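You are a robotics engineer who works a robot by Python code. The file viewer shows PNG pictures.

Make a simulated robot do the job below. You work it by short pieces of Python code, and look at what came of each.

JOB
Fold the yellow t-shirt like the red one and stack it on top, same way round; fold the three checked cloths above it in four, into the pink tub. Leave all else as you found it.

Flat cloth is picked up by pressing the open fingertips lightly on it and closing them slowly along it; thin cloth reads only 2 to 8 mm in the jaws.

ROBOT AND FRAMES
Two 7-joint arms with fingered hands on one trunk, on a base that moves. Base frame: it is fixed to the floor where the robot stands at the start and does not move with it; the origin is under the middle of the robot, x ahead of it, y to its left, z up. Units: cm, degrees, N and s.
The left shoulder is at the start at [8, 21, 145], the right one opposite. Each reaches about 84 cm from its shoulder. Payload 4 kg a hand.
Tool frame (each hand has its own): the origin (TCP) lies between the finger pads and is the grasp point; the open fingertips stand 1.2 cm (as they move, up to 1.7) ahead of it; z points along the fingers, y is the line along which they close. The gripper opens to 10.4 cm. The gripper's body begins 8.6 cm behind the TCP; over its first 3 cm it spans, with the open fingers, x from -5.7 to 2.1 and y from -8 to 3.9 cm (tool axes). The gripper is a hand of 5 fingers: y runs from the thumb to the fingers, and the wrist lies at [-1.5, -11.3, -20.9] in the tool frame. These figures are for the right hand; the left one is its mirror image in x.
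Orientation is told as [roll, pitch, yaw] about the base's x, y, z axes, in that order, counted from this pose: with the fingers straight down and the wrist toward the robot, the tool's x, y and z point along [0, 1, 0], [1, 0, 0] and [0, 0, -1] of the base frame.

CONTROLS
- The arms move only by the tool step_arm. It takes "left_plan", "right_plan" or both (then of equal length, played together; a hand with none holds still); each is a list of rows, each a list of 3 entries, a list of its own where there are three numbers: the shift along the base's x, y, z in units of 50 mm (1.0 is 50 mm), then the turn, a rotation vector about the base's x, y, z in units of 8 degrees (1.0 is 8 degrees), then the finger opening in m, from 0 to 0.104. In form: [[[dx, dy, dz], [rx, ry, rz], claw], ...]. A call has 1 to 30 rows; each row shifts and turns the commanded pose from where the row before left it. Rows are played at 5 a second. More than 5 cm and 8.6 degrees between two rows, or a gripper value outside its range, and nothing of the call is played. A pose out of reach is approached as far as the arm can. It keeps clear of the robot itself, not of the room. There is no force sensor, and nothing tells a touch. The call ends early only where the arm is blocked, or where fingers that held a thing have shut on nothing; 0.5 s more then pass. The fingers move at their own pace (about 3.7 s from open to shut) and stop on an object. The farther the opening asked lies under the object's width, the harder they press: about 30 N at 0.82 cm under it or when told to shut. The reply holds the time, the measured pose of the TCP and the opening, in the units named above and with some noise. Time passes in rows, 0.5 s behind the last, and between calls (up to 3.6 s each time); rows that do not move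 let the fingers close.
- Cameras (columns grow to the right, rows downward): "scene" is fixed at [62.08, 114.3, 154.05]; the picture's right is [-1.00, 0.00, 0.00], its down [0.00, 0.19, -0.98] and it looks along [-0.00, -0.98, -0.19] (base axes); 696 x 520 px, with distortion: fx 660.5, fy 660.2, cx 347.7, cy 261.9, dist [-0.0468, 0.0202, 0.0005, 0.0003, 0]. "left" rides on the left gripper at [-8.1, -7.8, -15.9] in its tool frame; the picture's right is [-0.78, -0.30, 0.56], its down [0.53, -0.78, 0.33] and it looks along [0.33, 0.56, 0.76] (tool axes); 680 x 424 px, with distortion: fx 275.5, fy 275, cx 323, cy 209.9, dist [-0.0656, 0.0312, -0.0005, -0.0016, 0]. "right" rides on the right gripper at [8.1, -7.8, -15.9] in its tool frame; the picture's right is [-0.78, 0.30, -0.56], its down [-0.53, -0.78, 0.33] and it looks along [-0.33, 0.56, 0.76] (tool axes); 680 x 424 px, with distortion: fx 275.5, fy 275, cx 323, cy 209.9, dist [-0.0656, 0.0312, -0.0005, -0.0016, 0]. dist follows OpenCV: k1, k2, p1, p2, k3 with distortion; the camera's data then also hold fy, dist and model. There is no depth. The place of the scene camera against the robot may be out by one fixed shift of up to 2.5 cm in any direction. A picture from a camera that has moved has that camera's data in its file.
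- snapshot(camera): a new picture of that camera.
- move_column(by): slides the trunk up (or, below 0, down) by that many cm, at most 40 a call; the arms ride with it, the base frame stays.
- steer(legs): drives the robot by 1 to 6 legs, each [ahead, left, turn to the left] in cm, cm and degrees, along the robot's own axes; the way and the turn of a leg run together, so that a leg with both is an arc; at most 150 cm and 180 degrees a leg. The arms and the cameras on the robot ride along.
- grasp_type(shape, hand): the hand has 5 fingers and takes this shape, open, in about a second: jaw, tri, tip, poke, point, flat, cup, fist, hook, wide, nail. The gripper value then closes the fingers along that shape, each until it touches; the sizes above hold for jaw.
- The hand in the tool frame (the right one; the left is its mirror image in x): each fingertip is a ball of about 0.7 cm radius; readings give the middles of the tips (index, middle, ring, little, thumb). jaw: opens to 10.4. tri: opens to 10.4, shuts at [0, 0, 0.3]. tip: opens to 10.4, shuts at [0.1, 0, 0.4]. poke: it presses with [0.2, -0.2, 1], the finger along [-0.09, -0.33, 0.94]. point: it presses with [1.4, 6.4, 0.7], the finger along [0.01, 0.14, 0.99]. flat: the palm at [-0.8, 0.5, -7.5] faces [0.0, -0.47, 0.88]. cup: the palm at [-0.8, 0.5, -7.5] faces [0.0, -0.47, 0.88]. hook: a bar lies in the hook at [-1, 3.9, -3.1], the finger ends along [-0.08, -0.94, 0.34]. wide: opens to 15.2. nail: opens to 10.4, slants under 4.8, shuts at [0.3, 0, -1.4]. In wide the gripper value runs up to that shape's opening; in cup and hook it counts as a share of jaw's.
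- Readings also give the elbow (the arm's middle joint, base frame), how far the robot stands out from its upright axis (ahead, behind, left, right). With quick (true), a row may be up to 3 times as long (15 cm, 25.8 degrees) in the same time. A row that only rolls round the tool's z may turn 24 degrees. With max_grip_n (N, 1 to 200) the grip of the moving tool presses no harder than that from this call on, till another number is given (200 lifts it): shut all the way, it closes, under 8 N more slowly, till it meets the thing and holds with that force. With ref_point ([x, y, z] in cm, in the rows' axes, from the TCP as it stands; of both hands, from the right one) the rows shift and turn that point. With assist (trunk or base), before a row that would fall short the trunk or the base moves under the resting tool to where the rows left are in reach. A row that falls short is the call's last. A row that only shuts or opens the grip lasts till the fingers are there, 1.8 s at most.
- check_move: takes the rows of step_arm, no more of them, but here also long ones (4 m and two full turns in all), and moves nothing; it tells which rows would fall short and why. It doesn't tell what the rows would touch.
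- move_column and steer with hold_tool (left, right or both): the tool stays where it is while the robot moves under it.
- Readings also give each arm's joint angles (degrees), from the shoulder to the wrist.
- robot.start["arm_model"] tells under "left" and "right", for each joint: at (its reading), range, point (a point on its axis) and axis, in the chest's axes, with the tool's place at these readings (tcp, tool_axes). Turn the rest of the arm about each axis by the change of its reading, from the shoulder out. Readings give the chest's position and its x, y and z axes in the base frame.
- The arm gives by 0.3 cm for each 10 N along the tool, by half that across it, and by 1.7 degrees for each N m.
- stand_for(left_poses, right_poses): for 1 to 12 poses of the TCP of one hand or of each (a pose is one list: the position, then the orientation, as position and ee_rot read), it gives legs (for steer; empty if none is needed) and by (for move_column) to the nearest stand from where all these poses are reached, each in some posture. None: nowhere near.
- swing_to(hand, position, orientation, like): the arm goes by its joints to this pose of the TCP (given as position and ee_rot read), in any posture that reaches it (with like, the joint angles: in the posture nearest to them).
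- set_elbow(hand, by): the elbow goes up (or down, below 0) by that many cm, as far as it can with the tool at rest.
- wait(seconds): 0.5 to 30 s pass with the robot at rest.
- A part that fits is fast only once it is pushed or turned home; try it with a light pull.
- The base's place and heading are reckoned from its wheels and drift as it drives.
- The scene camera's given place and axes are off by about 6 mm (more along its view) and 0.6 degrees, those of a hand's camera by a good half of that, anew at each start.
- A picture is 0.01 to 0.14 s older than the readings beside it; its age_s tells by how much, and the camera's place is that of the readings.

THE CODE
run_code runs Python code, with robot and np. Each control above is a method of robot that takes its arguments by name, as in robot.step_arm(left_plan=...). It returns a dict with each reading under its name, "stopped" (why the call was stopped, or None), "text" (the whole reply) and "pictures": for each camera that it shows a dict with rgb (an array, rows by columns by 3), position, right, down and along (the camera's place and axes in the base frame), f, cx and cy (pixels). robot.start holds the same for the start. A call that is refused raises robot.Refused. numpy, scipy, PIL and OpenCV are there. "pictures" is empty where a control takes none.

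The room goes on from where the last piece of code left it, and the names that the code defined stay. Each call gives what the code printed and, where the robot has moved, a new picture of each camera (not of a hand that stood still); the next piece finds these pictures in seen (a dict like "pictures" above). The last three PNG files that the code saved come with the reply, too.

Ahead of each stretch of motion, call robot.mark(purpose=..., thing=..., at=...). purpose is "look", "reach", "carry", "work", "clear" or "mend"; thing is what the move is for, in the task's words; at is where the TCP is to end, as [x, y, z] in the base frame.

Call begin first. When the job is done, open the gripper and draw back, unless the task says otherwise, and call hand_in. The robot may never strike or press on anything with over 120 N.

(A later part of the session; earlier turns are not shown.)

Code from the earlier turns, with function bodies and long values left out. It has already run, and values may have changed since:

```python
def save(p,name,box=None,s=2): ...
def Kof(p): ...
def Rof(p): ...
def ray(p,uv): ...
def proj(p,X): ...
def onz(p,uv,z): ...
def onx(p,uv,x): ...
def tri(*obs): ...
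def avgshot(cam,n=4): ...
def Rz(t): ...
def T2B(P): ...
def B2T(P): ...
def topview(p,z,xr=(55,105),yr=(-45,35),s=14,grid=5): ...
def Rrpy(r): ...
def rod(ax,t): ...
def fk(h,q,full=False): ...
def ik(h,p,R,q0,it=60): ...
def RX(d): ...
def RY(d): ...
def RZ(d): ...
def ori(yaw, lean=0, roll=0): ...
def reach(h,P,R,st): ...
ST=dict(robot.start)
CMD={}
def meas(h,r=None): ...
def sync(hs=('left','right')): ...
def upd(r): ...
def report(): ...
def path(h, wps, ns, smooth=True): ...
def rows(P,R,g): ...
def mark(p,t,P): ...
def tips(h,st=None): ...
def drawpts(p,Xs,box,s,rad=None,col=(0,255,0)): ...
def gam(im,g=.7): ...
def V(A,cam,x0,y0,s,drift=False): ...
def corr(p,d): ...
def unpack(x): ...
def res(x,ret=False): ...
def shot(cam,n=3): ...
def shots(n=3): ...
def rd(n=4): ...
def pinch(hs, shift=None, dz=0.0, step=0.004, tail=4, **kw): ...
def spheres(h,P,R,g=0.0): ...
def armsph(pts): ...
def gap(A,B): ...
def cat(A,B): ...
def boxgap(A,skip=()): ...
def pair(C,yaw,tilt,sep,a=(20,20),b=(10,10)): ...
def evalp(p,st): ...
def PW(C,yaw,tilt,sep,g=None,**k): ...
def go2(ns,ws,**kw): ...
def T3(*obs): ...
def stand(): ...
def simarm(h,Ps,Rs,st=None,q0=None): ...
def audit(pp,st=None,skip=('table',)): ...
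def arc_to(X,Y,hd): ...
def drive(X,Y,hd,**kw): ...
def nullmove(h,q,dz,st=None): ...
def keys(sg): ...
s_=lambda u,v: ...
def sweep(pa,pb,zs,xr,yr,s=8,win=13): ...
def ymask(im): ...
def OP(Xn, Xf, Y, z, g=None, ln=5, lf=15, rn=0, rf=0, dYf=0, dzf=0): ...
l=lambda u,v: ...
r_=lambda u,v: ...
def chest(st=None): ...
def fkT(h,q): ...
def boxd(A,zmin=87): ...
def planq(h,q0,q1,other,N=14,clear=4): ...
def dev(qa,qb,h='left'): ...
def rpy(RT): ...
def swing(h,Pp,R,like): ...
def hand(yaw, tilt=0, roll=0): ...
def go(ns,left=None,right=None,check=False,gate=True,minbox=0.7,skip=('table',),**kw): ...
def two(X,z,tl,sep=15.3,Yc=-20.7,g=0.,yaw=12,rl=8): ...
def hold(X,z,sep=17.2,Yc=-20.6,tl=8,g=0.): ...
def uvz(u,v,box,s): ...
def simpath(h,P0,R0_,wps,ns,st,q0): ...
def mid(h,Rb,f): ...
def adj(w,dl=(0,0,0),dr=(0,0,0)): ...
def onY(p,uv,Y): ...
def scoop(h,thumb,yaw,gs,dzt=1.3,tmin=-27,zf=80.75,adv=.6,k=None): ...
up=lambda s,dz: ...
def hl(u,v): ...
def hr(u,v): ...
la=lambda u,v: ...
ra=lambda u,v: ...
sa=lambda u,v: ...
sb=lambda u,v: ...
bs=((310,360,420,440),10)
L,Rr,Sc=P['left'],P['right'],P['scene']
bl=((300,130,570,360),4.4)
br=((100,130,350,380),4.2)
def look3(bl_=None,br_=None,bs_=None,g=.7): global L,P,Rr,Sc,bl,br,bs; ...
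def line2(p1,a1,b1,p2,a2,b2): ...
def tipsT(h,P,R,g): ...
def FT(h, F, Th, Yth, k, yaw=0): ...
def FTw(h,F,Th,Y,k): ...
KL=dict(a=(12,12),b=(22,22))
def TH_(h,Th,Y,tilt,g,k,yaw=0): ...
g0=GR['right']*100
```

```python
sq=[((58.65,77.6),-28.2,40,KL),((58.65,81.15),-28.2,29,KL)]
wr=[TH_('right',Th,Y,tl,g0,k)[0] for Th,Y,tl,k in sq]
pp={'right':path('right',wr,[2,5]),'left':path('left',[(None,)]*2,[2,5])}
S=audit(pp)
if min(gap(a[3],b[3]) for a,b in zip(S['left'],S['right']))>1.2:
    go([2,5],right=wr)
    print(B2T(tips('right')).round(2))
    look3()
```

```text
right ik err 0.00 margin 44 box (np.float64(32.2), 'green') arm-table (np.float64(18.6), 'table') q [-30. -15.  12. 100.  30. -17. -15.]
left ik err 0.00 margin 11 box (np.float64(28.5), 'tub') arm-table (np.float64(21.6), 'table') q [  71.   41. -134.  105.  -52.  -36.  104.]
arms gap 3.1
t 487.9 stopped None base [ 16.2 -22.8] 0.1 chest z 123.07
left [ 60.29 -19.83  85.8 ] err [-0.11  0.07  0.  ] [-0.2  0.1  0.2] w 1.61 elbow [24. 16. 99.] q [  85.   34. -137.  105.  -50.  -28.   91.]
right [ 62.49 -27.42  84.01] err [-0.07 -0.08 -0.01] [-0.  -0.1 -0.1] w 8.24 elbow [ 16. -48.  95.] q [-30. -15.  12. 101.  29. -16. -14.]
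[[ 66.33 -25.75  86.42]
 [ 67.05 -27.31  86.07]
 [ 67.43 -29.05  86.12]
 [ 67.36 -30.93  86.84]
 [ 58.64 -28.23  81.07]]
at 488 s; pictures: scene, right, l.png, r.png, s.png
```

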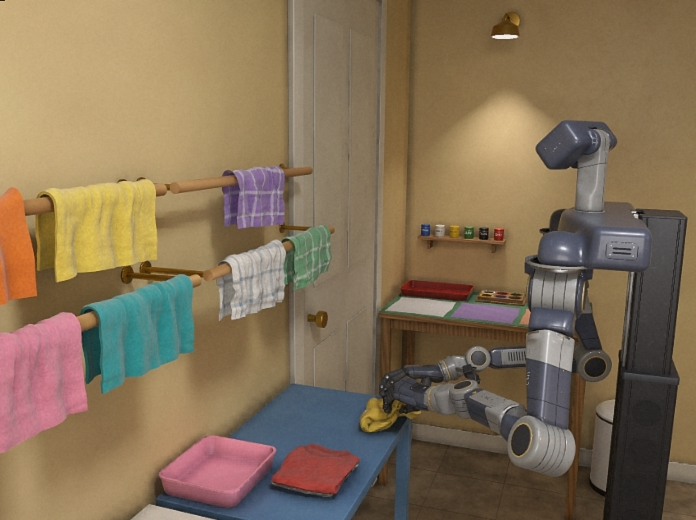

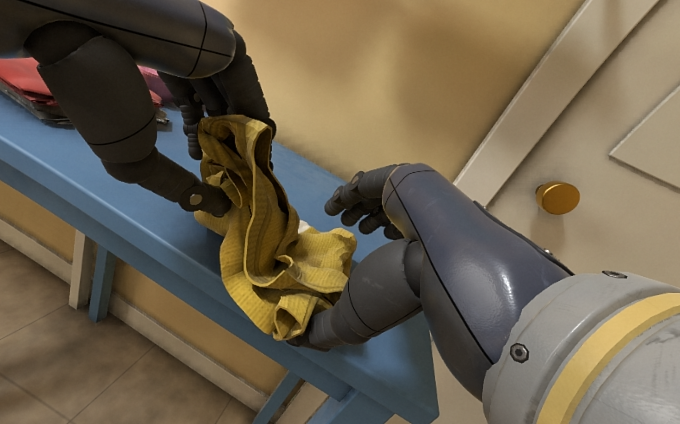

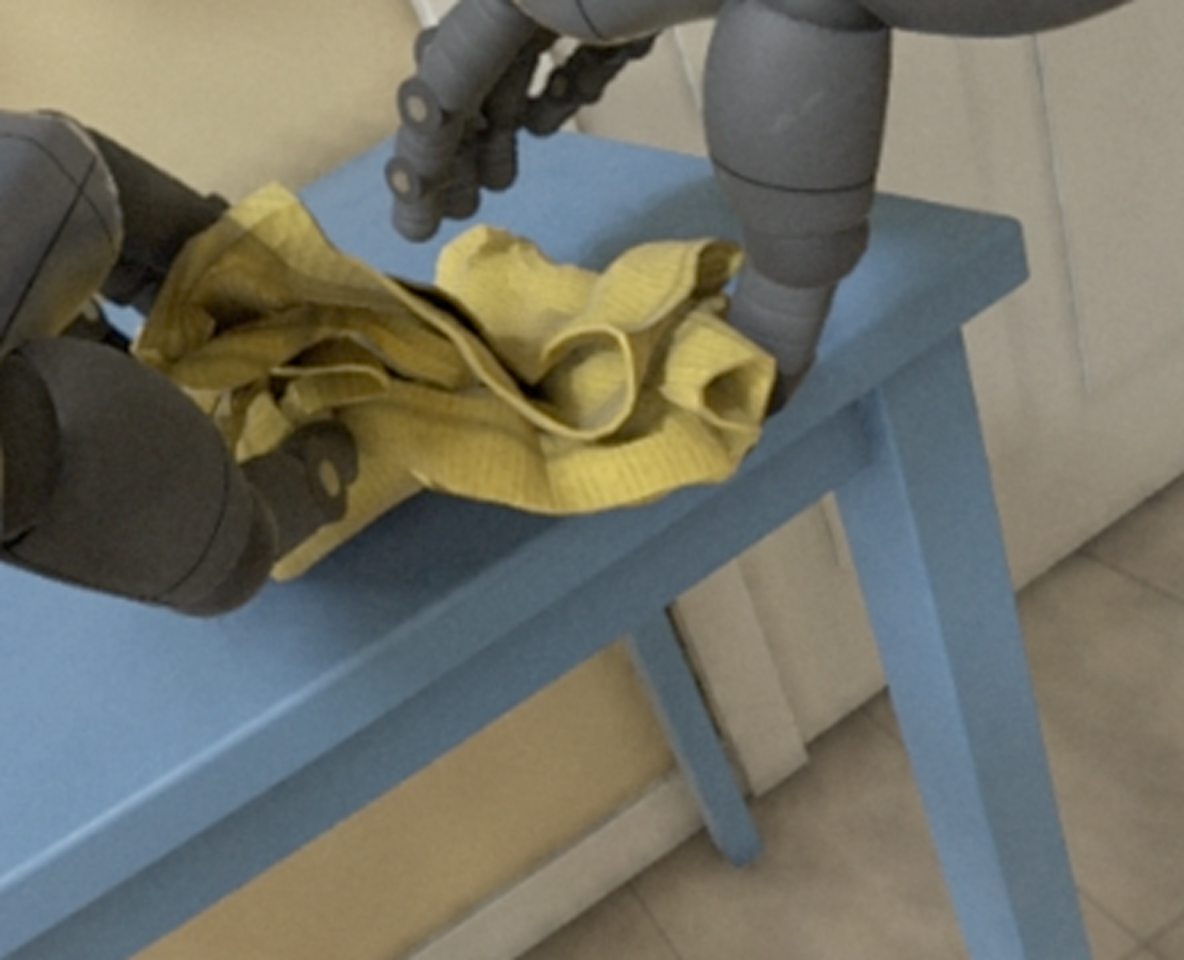

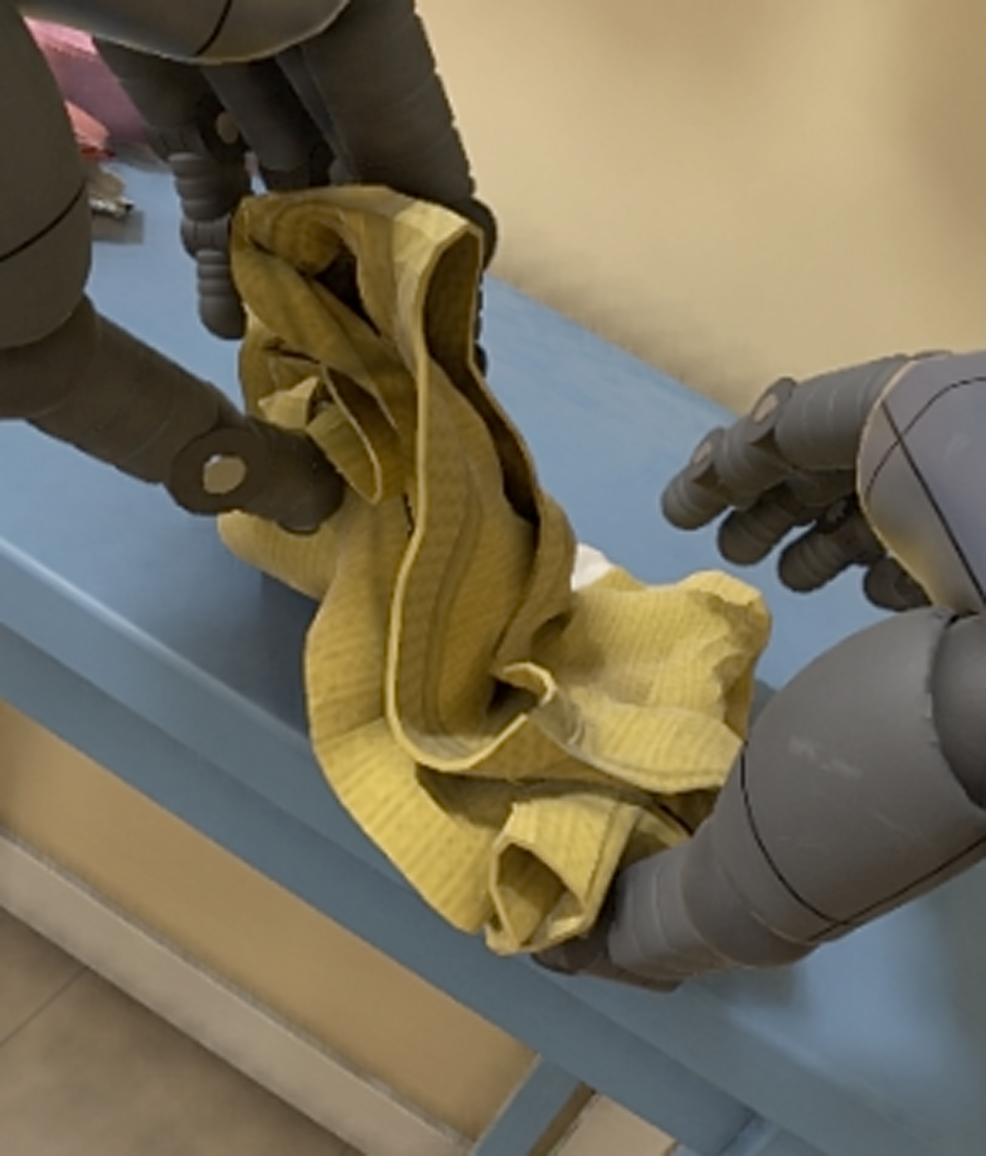

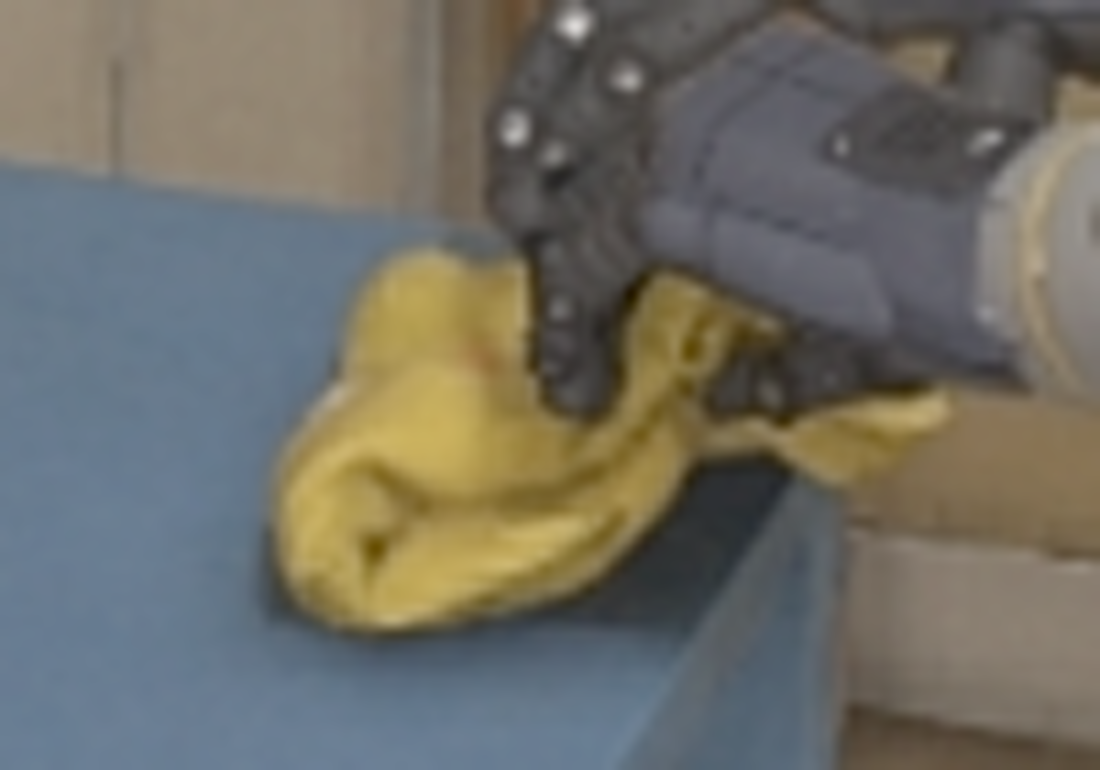

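```python
w1,x,t=FT('right',(65.0,84.6),(58.65,81.1),-28.1,KL);print(x)
w2,x,t=FT('right',(63.0,82.7),(58.8,81.1),-28.1,KL);print(x)
w3,x,t=FT('right',(62.4,82.45),(60.5,81.35),-28.3,KL);print(x,t.round(1))
go([5,5,5,3],right=[w1,w2,(w3[0],w3[1],.002),(None,None,0.)],max_grip_n=18)
print(B2T(tips('right')).round(2))
look3()
```

```text
[25.97752396  5.85013884]
[18.99239863  3.03928405]
[31.03041541  0.6910421 ] [[ 62.1 -27.3  82.6]
 [ 62.7 -28.8  82.3]
 [ 63.2 -30.4  82.3]
 [ 63.1 -32.4  83.2]
 [ 60.5 -28.3  81.4]]
t 492.4 stopped None base [ 16.2 -22.8] 0.1 chest z 123.01
left [ 60.3  -19.82  85.79] err [-0.1   0.08 -0.01] [-0.2  0.1  0.2] w 1.61 elbow [24. 16. 99.] q [  85.   34. -137.  106.  -50.  -28.   91.]
right [ 61.26 -28.19  82.32] err [-0.04 -0.02  0.12] [ 0.4 -0.1  0.1] w 0.0 elbow [ 15. -50.  95.] q [-37. -19.  16.  98.  42.  -8. -25.]
[[ 61.67 -27.78  82.29]
 [ 62.44 -28.94  82.04]
 [ 62.33 -30.73  81.75]
 [ 62.43 -32.49  82.52]
 [ 60.3  -28.42  81.07]]
at 492 s; pictures: scene, right, l.png, r.png, s.png
```

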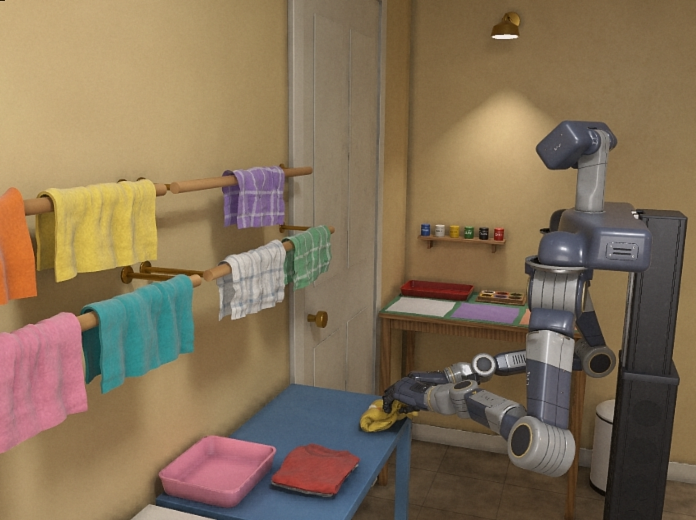

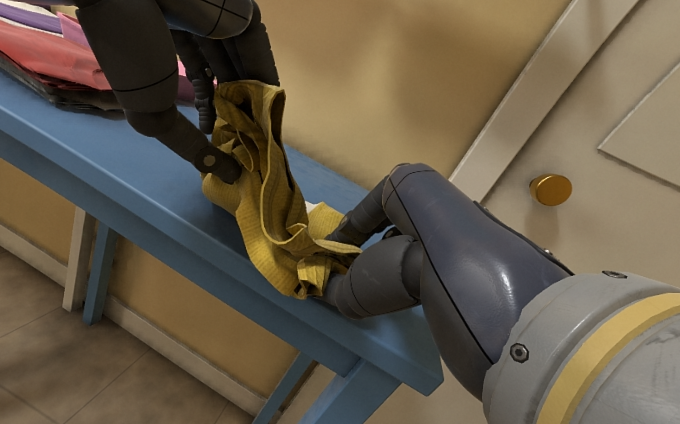

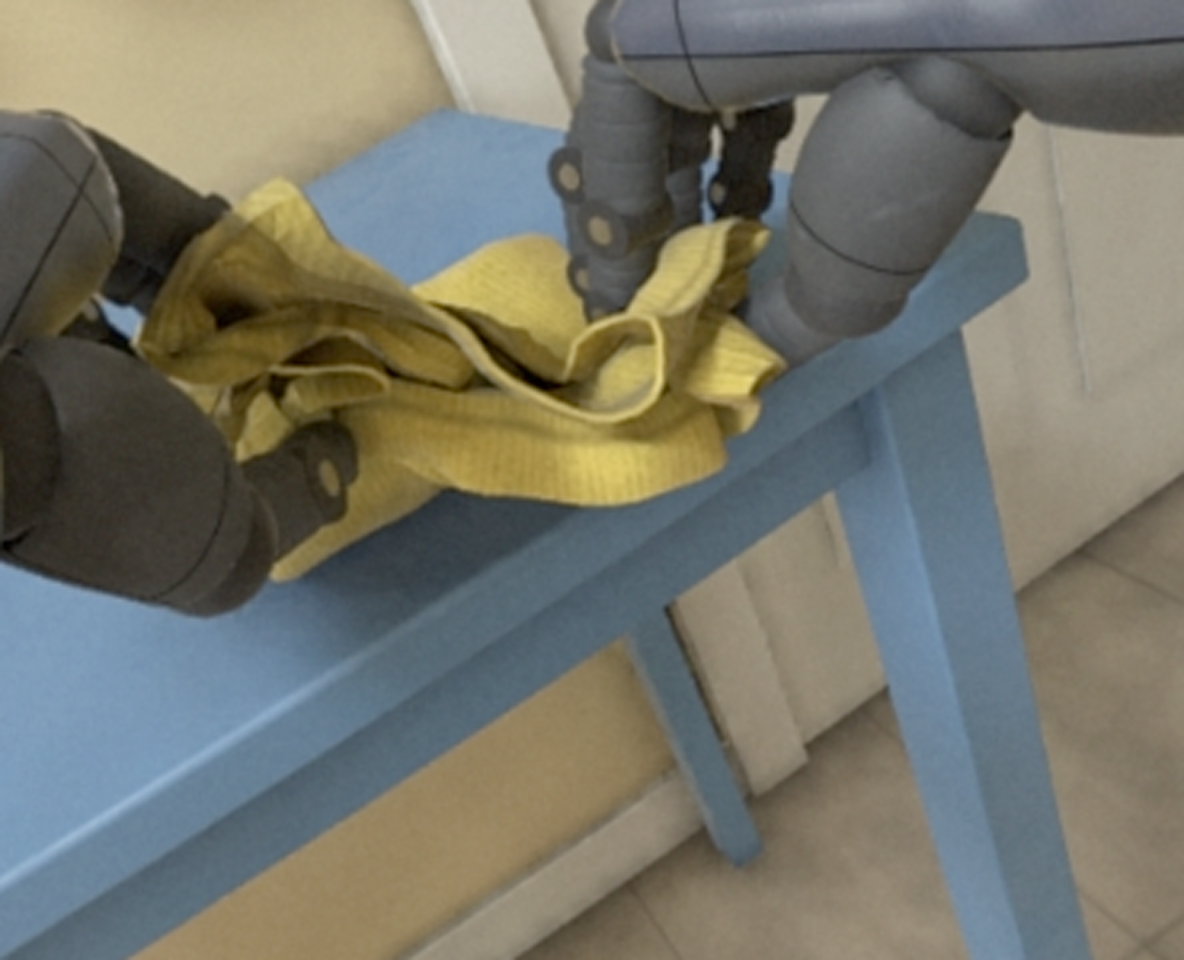

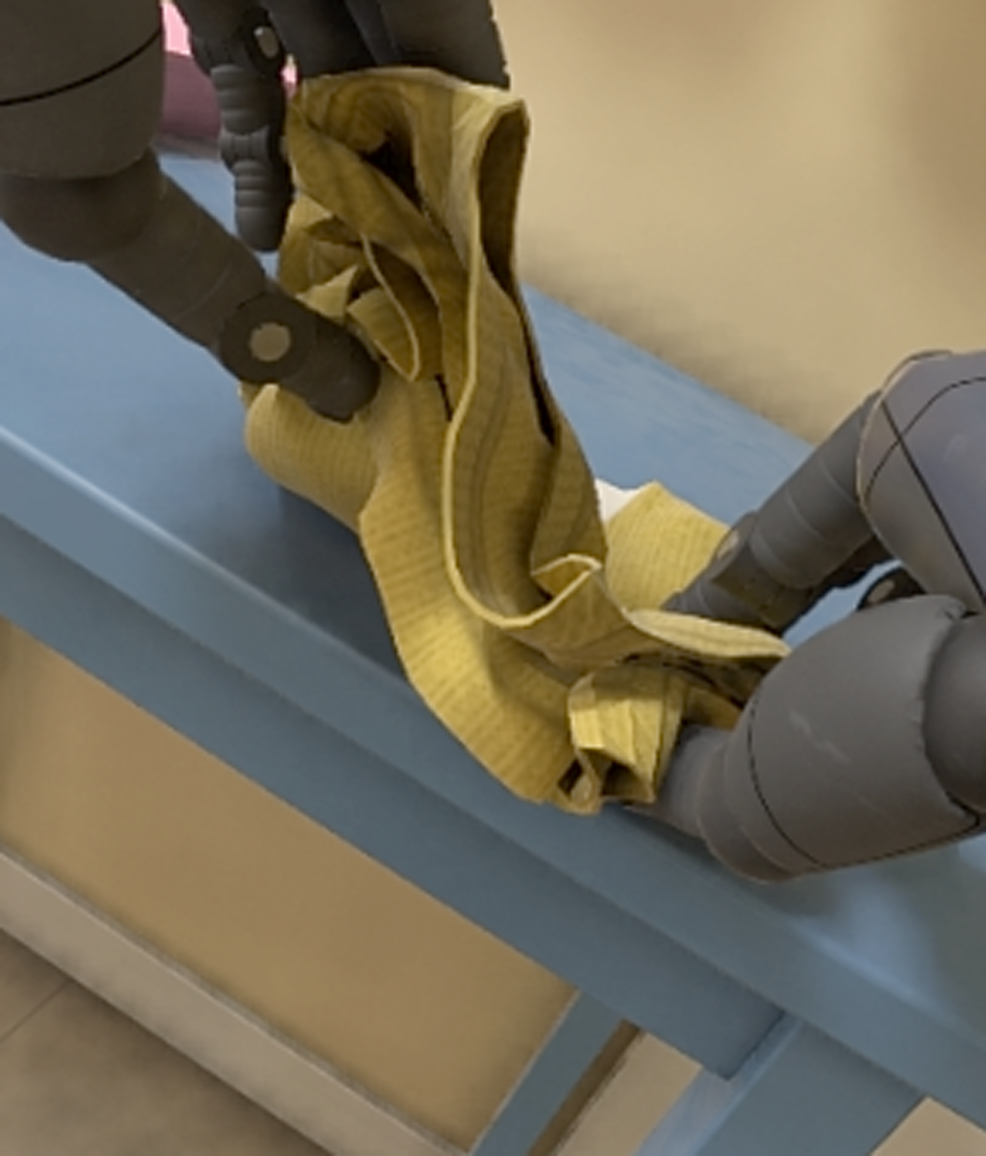

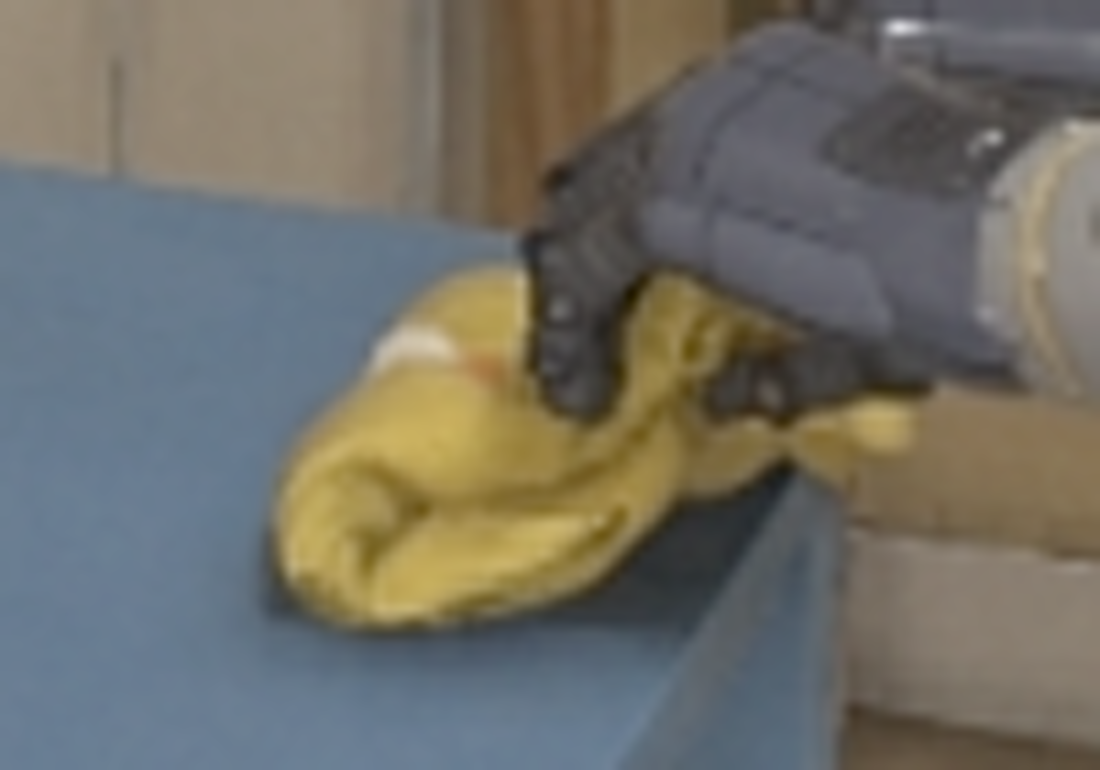

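```python
mark('carry','yellow t-shirt',(71,2,86))
w=PW((62.0,-24.3,88.5),0,31,9.8,0.,**KL)
go2([6],[w])
print(B2T(tips('right')).round(2),B2T(tips('left')).round(2))
look3(((230,120,600,420),3.2),((130,100,420,400),3.6),((335,355,435,445),11))
```

```text
t 494.0 stopped None base [ 16.2 -22.8] 0.1 chest z 123.01
left [ 61.91 -19.36  88.49] err [-0.09  0.04 -0.01] [-0.2  0.   0.2] w 1.61 elbow [ 27.  17. 100.] q [  78.   37. -130.  109.  -39.  -30.   85.]
right [ 61.89 -29.28  88.48] err [-0.11 -0.08 -0.02] [0.3 0.1 0.1] w 0.0 elbow [ 14. -48.  95.] q [-27. -17.  14. 110.  33. -22. -18.]
[[ 62.3  -28.87  88.45]
 [ 62.96 -30.    88.25]
 [ 62.96 -31.82  87.91]
 [ 63.07 -33.58  88.68]
 [ 60.93 -29.51  87.23]] [[ 63.22 -20.33  89.32]
 [ 63.79 -18.85  88.84]
 [ 63.86 -17.01  88.6 ]
 [ 63.9  -15.32  89.21]
 [ 61.32 -19.43  88.13]]
at 502 s; pictures: scene, right, left, l.png, r.png, s.png
```

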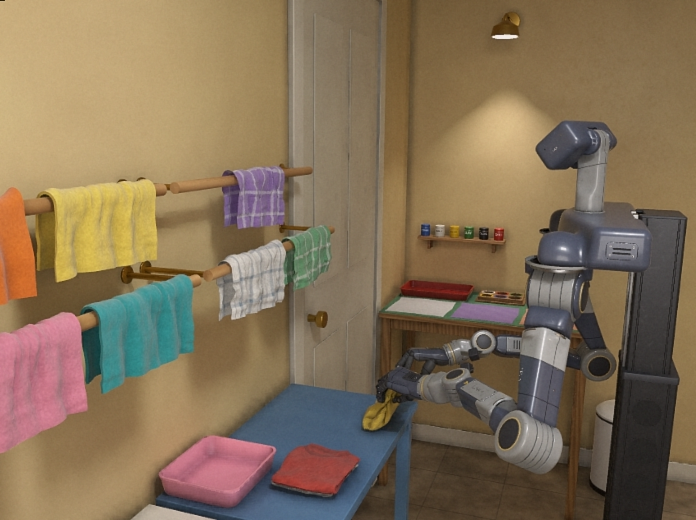

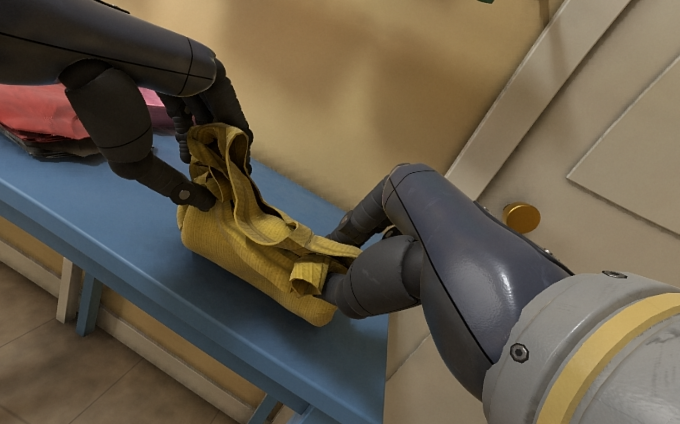

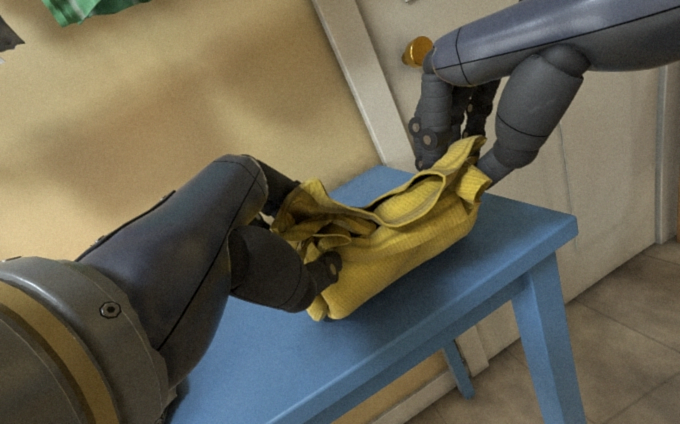

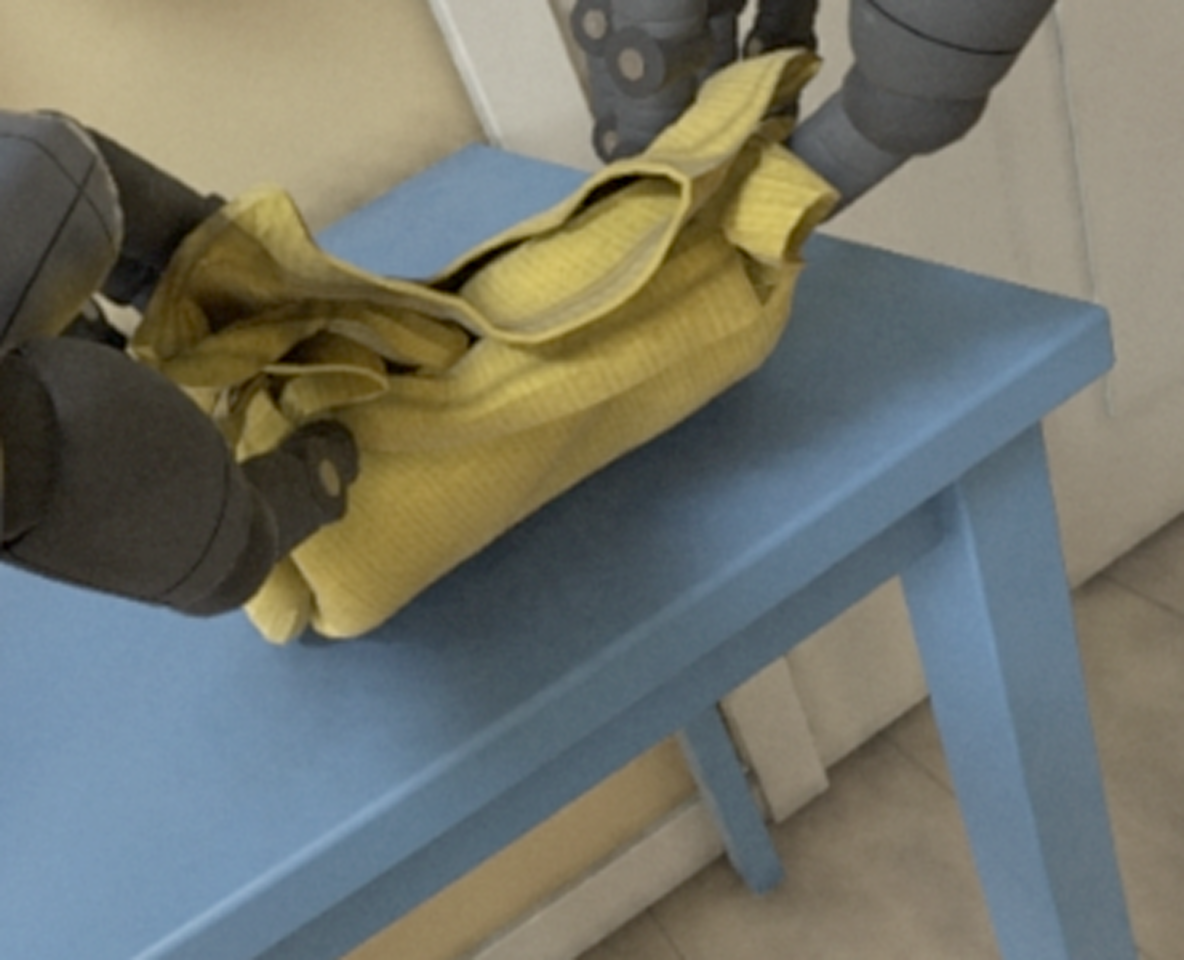

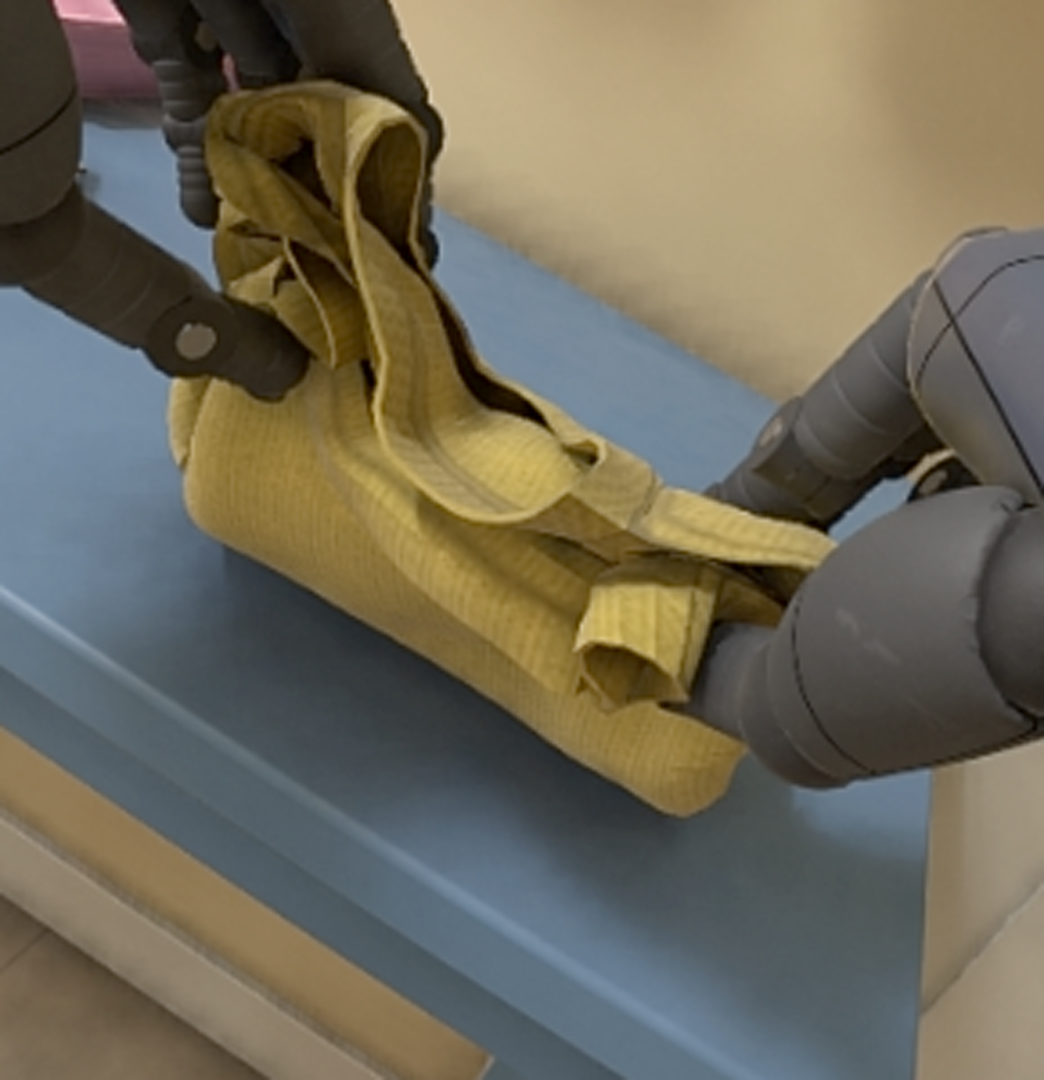

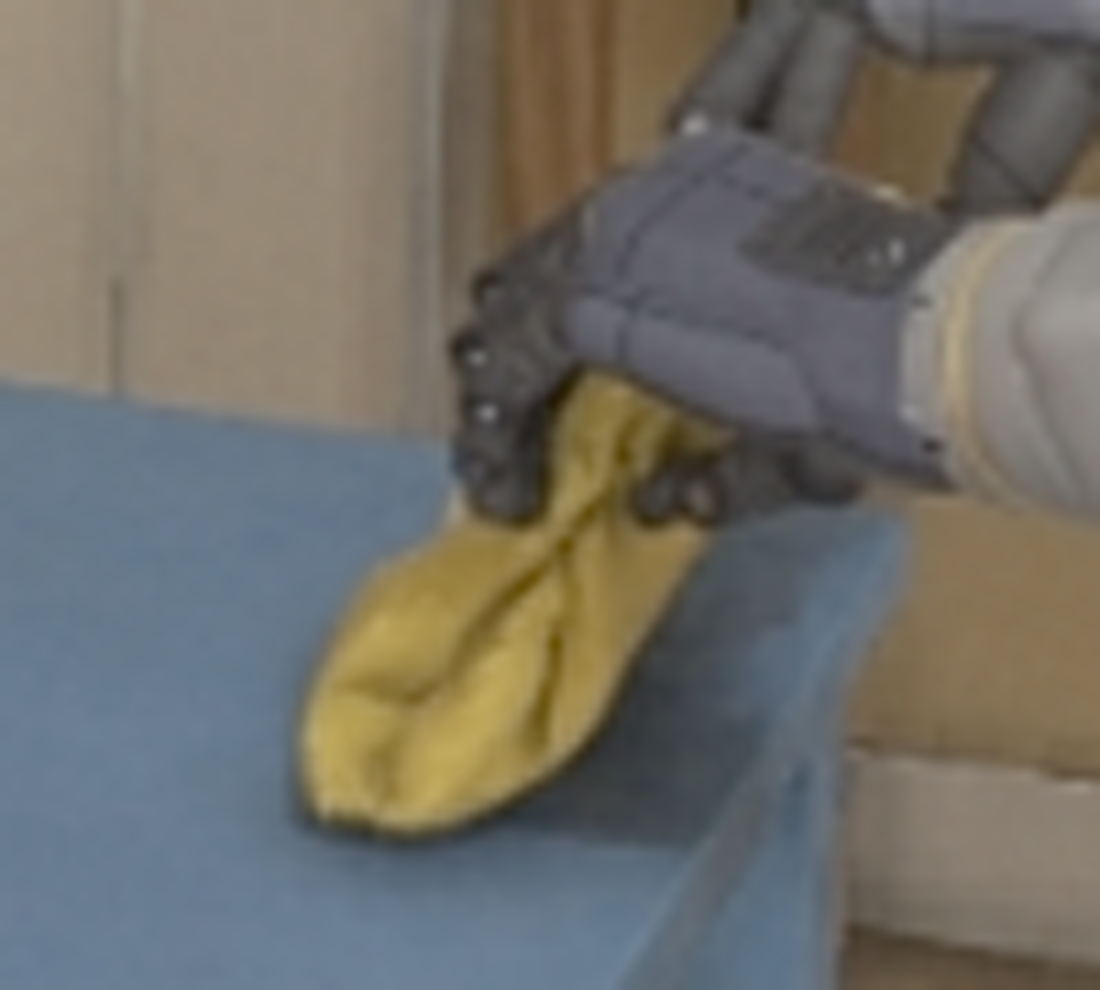

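```python
def ride(w,s0,s1):
    Rz=RZ(s1[3]-s0[3]);o0=np.array([s0[0],s0[1],s0[2]]);o1=np.array([s1[0],s1[1],s1[2]])
    return {h:(o1+Rz@(np.array(w[h][0])-o0),Rz@w[h][1],w[h][2]) for h in w}
def simseq(w0,ws,ns,st,q0):
    S={h:simpath(h,w0[h][0],w0[h][1],[w[h] for w in ws],ns,st,q0[h]) for h in ('left','right')}
    o={h:(round(max(s[1] for s in S[h]),1),round(min(s[2] for s in S[h])),min(boxgap(s[3],('table',)) for s in S[h])) for h in S}
    o={h:(float(v[0]),v[1],float(v[2][0]),v[2][1]) for h,v in o.items()}
    return o,round(float(min(gap(a[3],b[3]) for a,b in zip(S['left'],S['right']))),1),{h:S[h][-1][0] for h in S}
cur={h:(CMD[h][0],CMD[h][1],0.) for h in CMD};s0=stand();q0={h:ST[h+'_joint angles'] for h in CMD}
for s1 in [(29.5,-22,123,30),(26,-22,123,30),(27,-24,123,40),(24,-20,123,35),(27,-22,118,35),(27,-22,128,35)]:
    hi_=PW((71,10.5,98.5),90,36,9.8,0.,**KL)
    # pose before the drive: the high pose seen from the new stand, at the old stand, less turned
    wa=PW((66,-24,95),10,33,9.8,0.,**KL);wb=PW((69,-21,99+123-s1[2]),45,36,9.8,0.,**KL)
    o1,g1,q1=simseq(cur,[wa,wb],[5,8],s0,q0)
    wr_=ride(wb,s0,s1)
    lay=[hi_,PW((71,11,95),90,36,9.8,0.,**KL),PW((71,7,91),90,36,9.8,0.,**KL),PW((71,4.5,85.3),90,33,9.8,0.,**KL),PW((71,0,85.5),90,25,9.8,0.,**KL)]
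    o2,g2,q2=simseq(wr_,lay,[6,3,4,4,3],s1,q1)
    print(s1,'\n ',o1,g1,'after drive',((wr_['left'][0]+wr_['right'][0])/2).round(1),'\n ',o2,g2,{h:q2[h].round().tolist() for h in q2})
```

```text
(29.5, -22, 123, 30) 
  {'left': (0.0, 18, 21.5, 'green'), 'right': (0.0, 29, 12.6, 'green')} 5.0 after drive [74.4  5.9 99. ] 
  {'left': (0.0, 12, 14.0, 'tub'), 'right': (0.0, 24, 3.1, 'tub')} 2.4 {'left': [-28.0, 14.0, -42.0, 83.0, -58.0, -103.0, 107.0], 'right': [4.0, 32.0, 3.0, 55.0, 66.0, -91.0, -78.0]}
(26, -22, 123, 30) 
  {'left': (0.0, 18, 21.5, 'green'), 'right': (0.0, 29, 12.6, 'green')} 5.0 after drive [70.9  5.9 99. ] 
  {'left': (0.0, 15, 14.0, 'tub'), 'right': (0.0, 24, 3.1, 'tub')} 1.6 {'left': [-35.0, 19.0, -32.0, 76.0, -58.0, -100.0, 107.0], 'right': [6.0, 40.0, 2.0, 43.0, 66.0, -91.0, -82.0]}
(27, -24, 123, 40) 
  {'left': (0.0, 18, 21.5, 'green'), 'right': (0.0, 29, 12.6, 'green')} 5.0 after drive [66.3 11.2 99. ] 
  {'left': (0.0, 19, 14.0, 'tub'), 'right': (0.0, 22, 3.1, 'tub')} 1.5 {'left': [-38.0, 22.0, -35.0, 73.0, -55.0, -95.0, 106.0], 'right': [15.0, 32.0, 3.0, 55.0, 66.0, -93.0, -79.0]}
(24, -20, 123, 35) 
  {'left': (0.0, 18, 21.5, 'green'), 'right': (0.0, 29, 12.6, 'green')} 5.0 after drive [66.3 11.7 99. ] 
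  {'left': (0.0, 14, 14.0, 'tub'), 'right': (0.0, 21, 3.1, 'tub')} -0.0 {'left': [-48.0, 26.0, -23.0, 65.0, -57.0, -97.0, 108.0], 'right': [17.0, 39.0, -2.0, 45.0, 68.0, -94.0, -83.0]}
(27, -22, 118, 35) 
  {'left': (0.0, 18, 18.8, 'green'), 'right': (0.0, 26, 8.6, 'green')} 5.0 after drive [69.3  9.7 99. ] 
  {'left': (0.0, 14, 14.0, 'tub'), 'right': (0.0, 20, 3.1, 'tub')} 3.1 {'left': [-46.0, 21.0, -23.0, 82.0, -61.0, -100.0, 97.0], 'right': [15.0, 35.0, -4.0, 61.0, 70.0, -95.0, -71.0]}
(27, -22, 128, 35) 
  {'left': (0.0, 18, 23.2, 'green'), 'right': (0.0, 32, 16.4, 'green')} 5.0 after drive [69.3  9.7 99. ] 
  {'left': (0.0, 19, 14.0, 'tub'), 'right': (0.0, 25, 3.1, 'tub')} 1.7 {'left': [-37.0, 21.0, -38.0, 65.0, -54.0, -96.0, 116.0], 'right': [10.0, 35.0, 6.0, 42.0, 64.0, -90.0, -89.0]}
at 502 s; pictures: none, as the robot has not moved
```

```python
wa=PW((66,-24,95),10,33,9.8,0.,**KL);wb=PW((69,-21,99.5),45,36,9.8,0.,**KL)
go2([5,8],[wa,wb])
look3(((150,100,680,424),2),((0,100,480,424),2.2),((260,300,460,460),5))
```

```text
t 510.3 stopped None base [ 16.2 -22.8] 0.1 chest z 123.11
left [ 65.51 -17.5   99.43] err [-0.03  0.03 -0.07] [ 0.1 -0.  -0.2] w 1.59 elbow [33.  2. 95.] q [ 13.  20. -73. 107. -56. -91.  78.]
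right [ 72.45 -24.53  99.49] err [-0.02 -0.07 -0.01] [ 0.2 -0.1  0.1] w 0.0 elbow [ 39. -39.  97.] q [-13.  34.  26.  75.  61. -87. -62.]
at 511 s; pictures: scene, right, left, l.png, r.png, s.png
```

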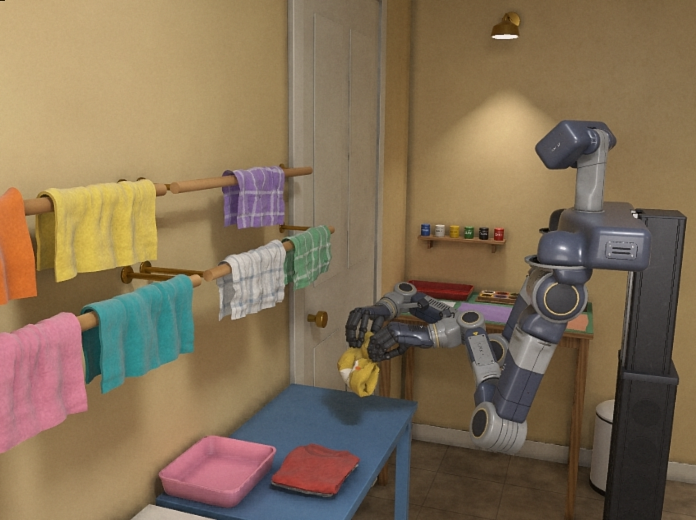

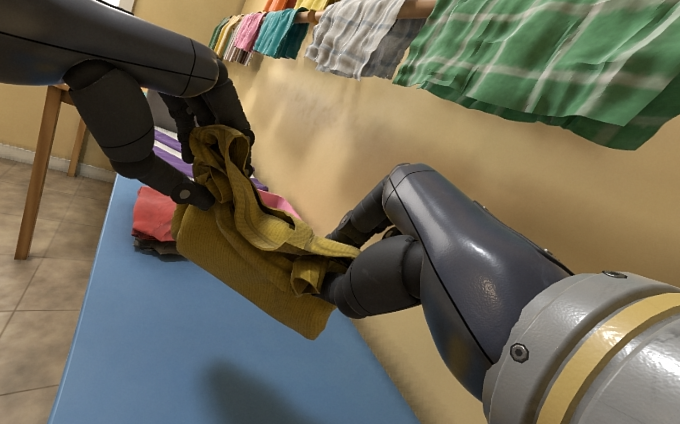

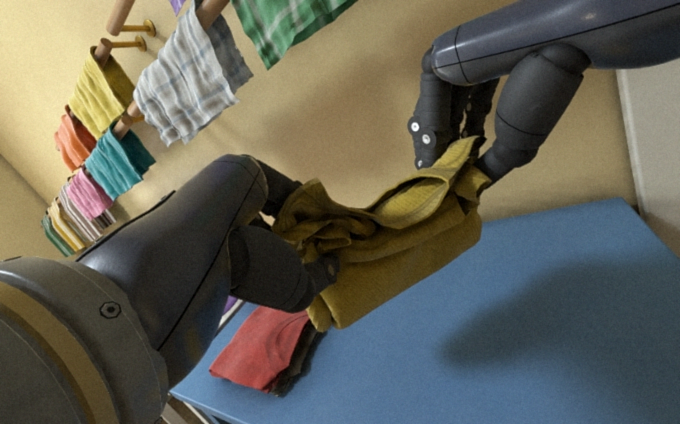

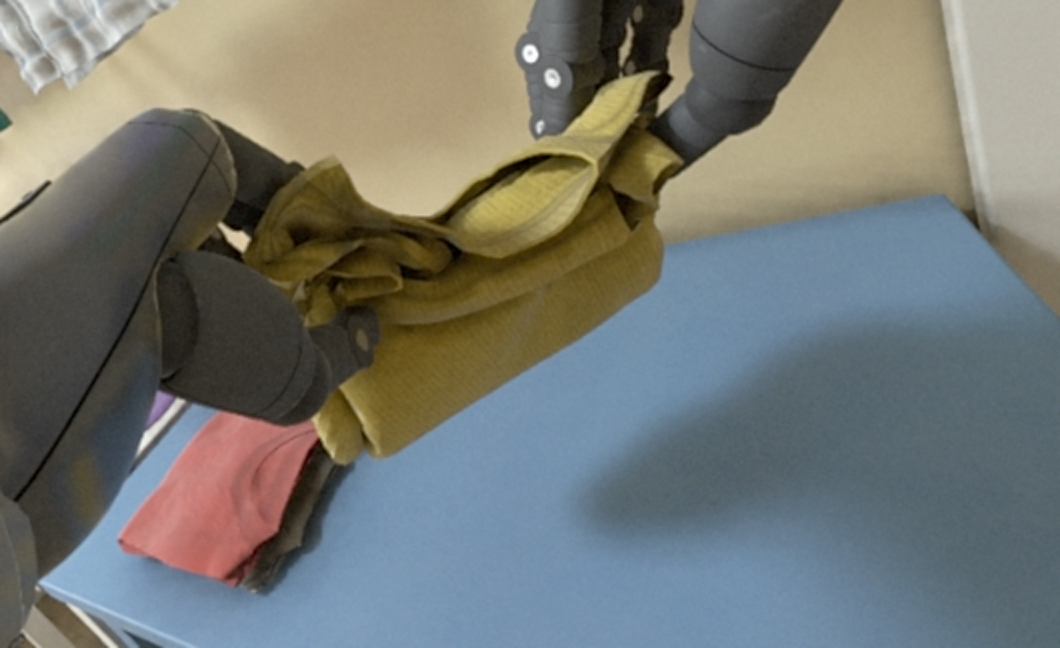

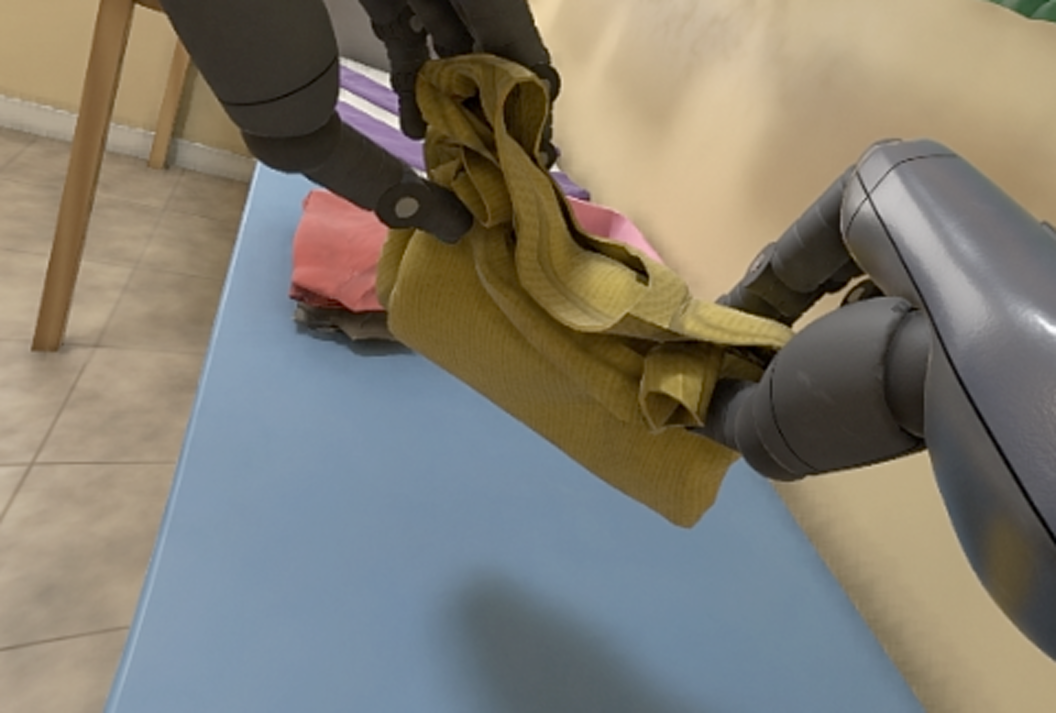

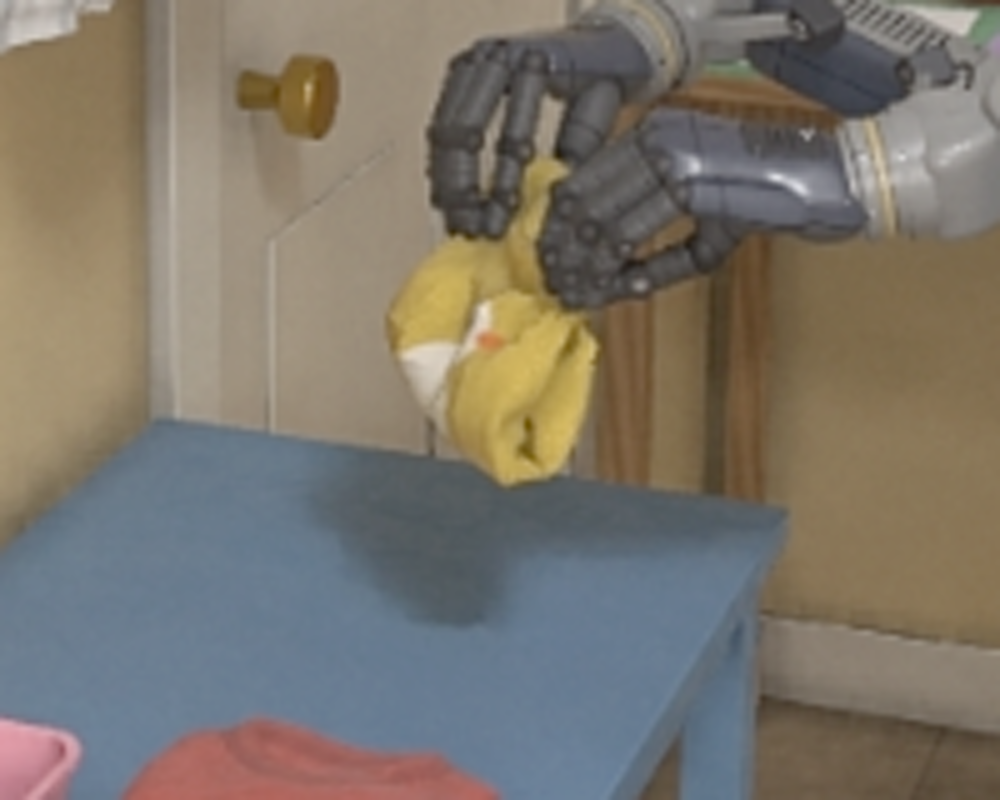

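```python
C=(CMD['left'][0]+CMD['right'][0])/2
for n,a,b in [('fold L',(380,455),(398,335)),('fold R',(655,283),(688,527))]:
    X,e=T3((L,uvz(*a,*bl)),(Rr,uvz(*b,*br)));print(n,X,e,(RZ(-45)@(X-C)).round(1))
X,e=T3((L,uvz(345,462,*bl)),(Sc,uvz(510,485,*bs)));print(X,e,(RZ(-45)@(X-C)).round(1))
s0=stand();s1=(28.5,-23,s0[2],32)
cur={h:(CMD[h][0],CMD[h][1],0.) for h in CMD};wr_=ride(cur,s0,s1);print({h:wr_[h][0].round(1) for h in wr_})
drive(28.5,-23,32)
look3(((150,100,680,424),2),((0,100,480,424),2.2),((240,340,420,520),5))
```

```text
fold L [ 65.9 -13.9  91.2] [0.02, 0.02] [ 2.8  7.2 -8.3]
fold R [ 75.6 -25.   91.8] [0.06, 0.06] [ 1.8 -7.5 -7.7]
[ 66.9 -11.1  90.8] [0.86, 0.86] [ 5.5  8.5 -8.7]
{'left': array([67.6,  7.5, 99.5]), 'right': array([77.1,  5.3, 99.5])}
t 512.6 stopped None base [ 28.2 -23. ] 31.6 chest z 123.11
left [67.44  7.19 99.53] err [0. 0. 0.] [0. 0. 0.] w 1.51 elbow [30.  7. 95.] q [ 13.  20. -73. 107. -56. -91.  78.]
right [77.    4.81 99.51] err [0. 0. 0.] [0. 0. 0.] w 0.0 elbow [ 57. -25.  97.] q [-13.  34.  26.  76.  62. -87. -62.]
at 520 s; pictures: scene, right, left, l.png, r.png, s.png
```

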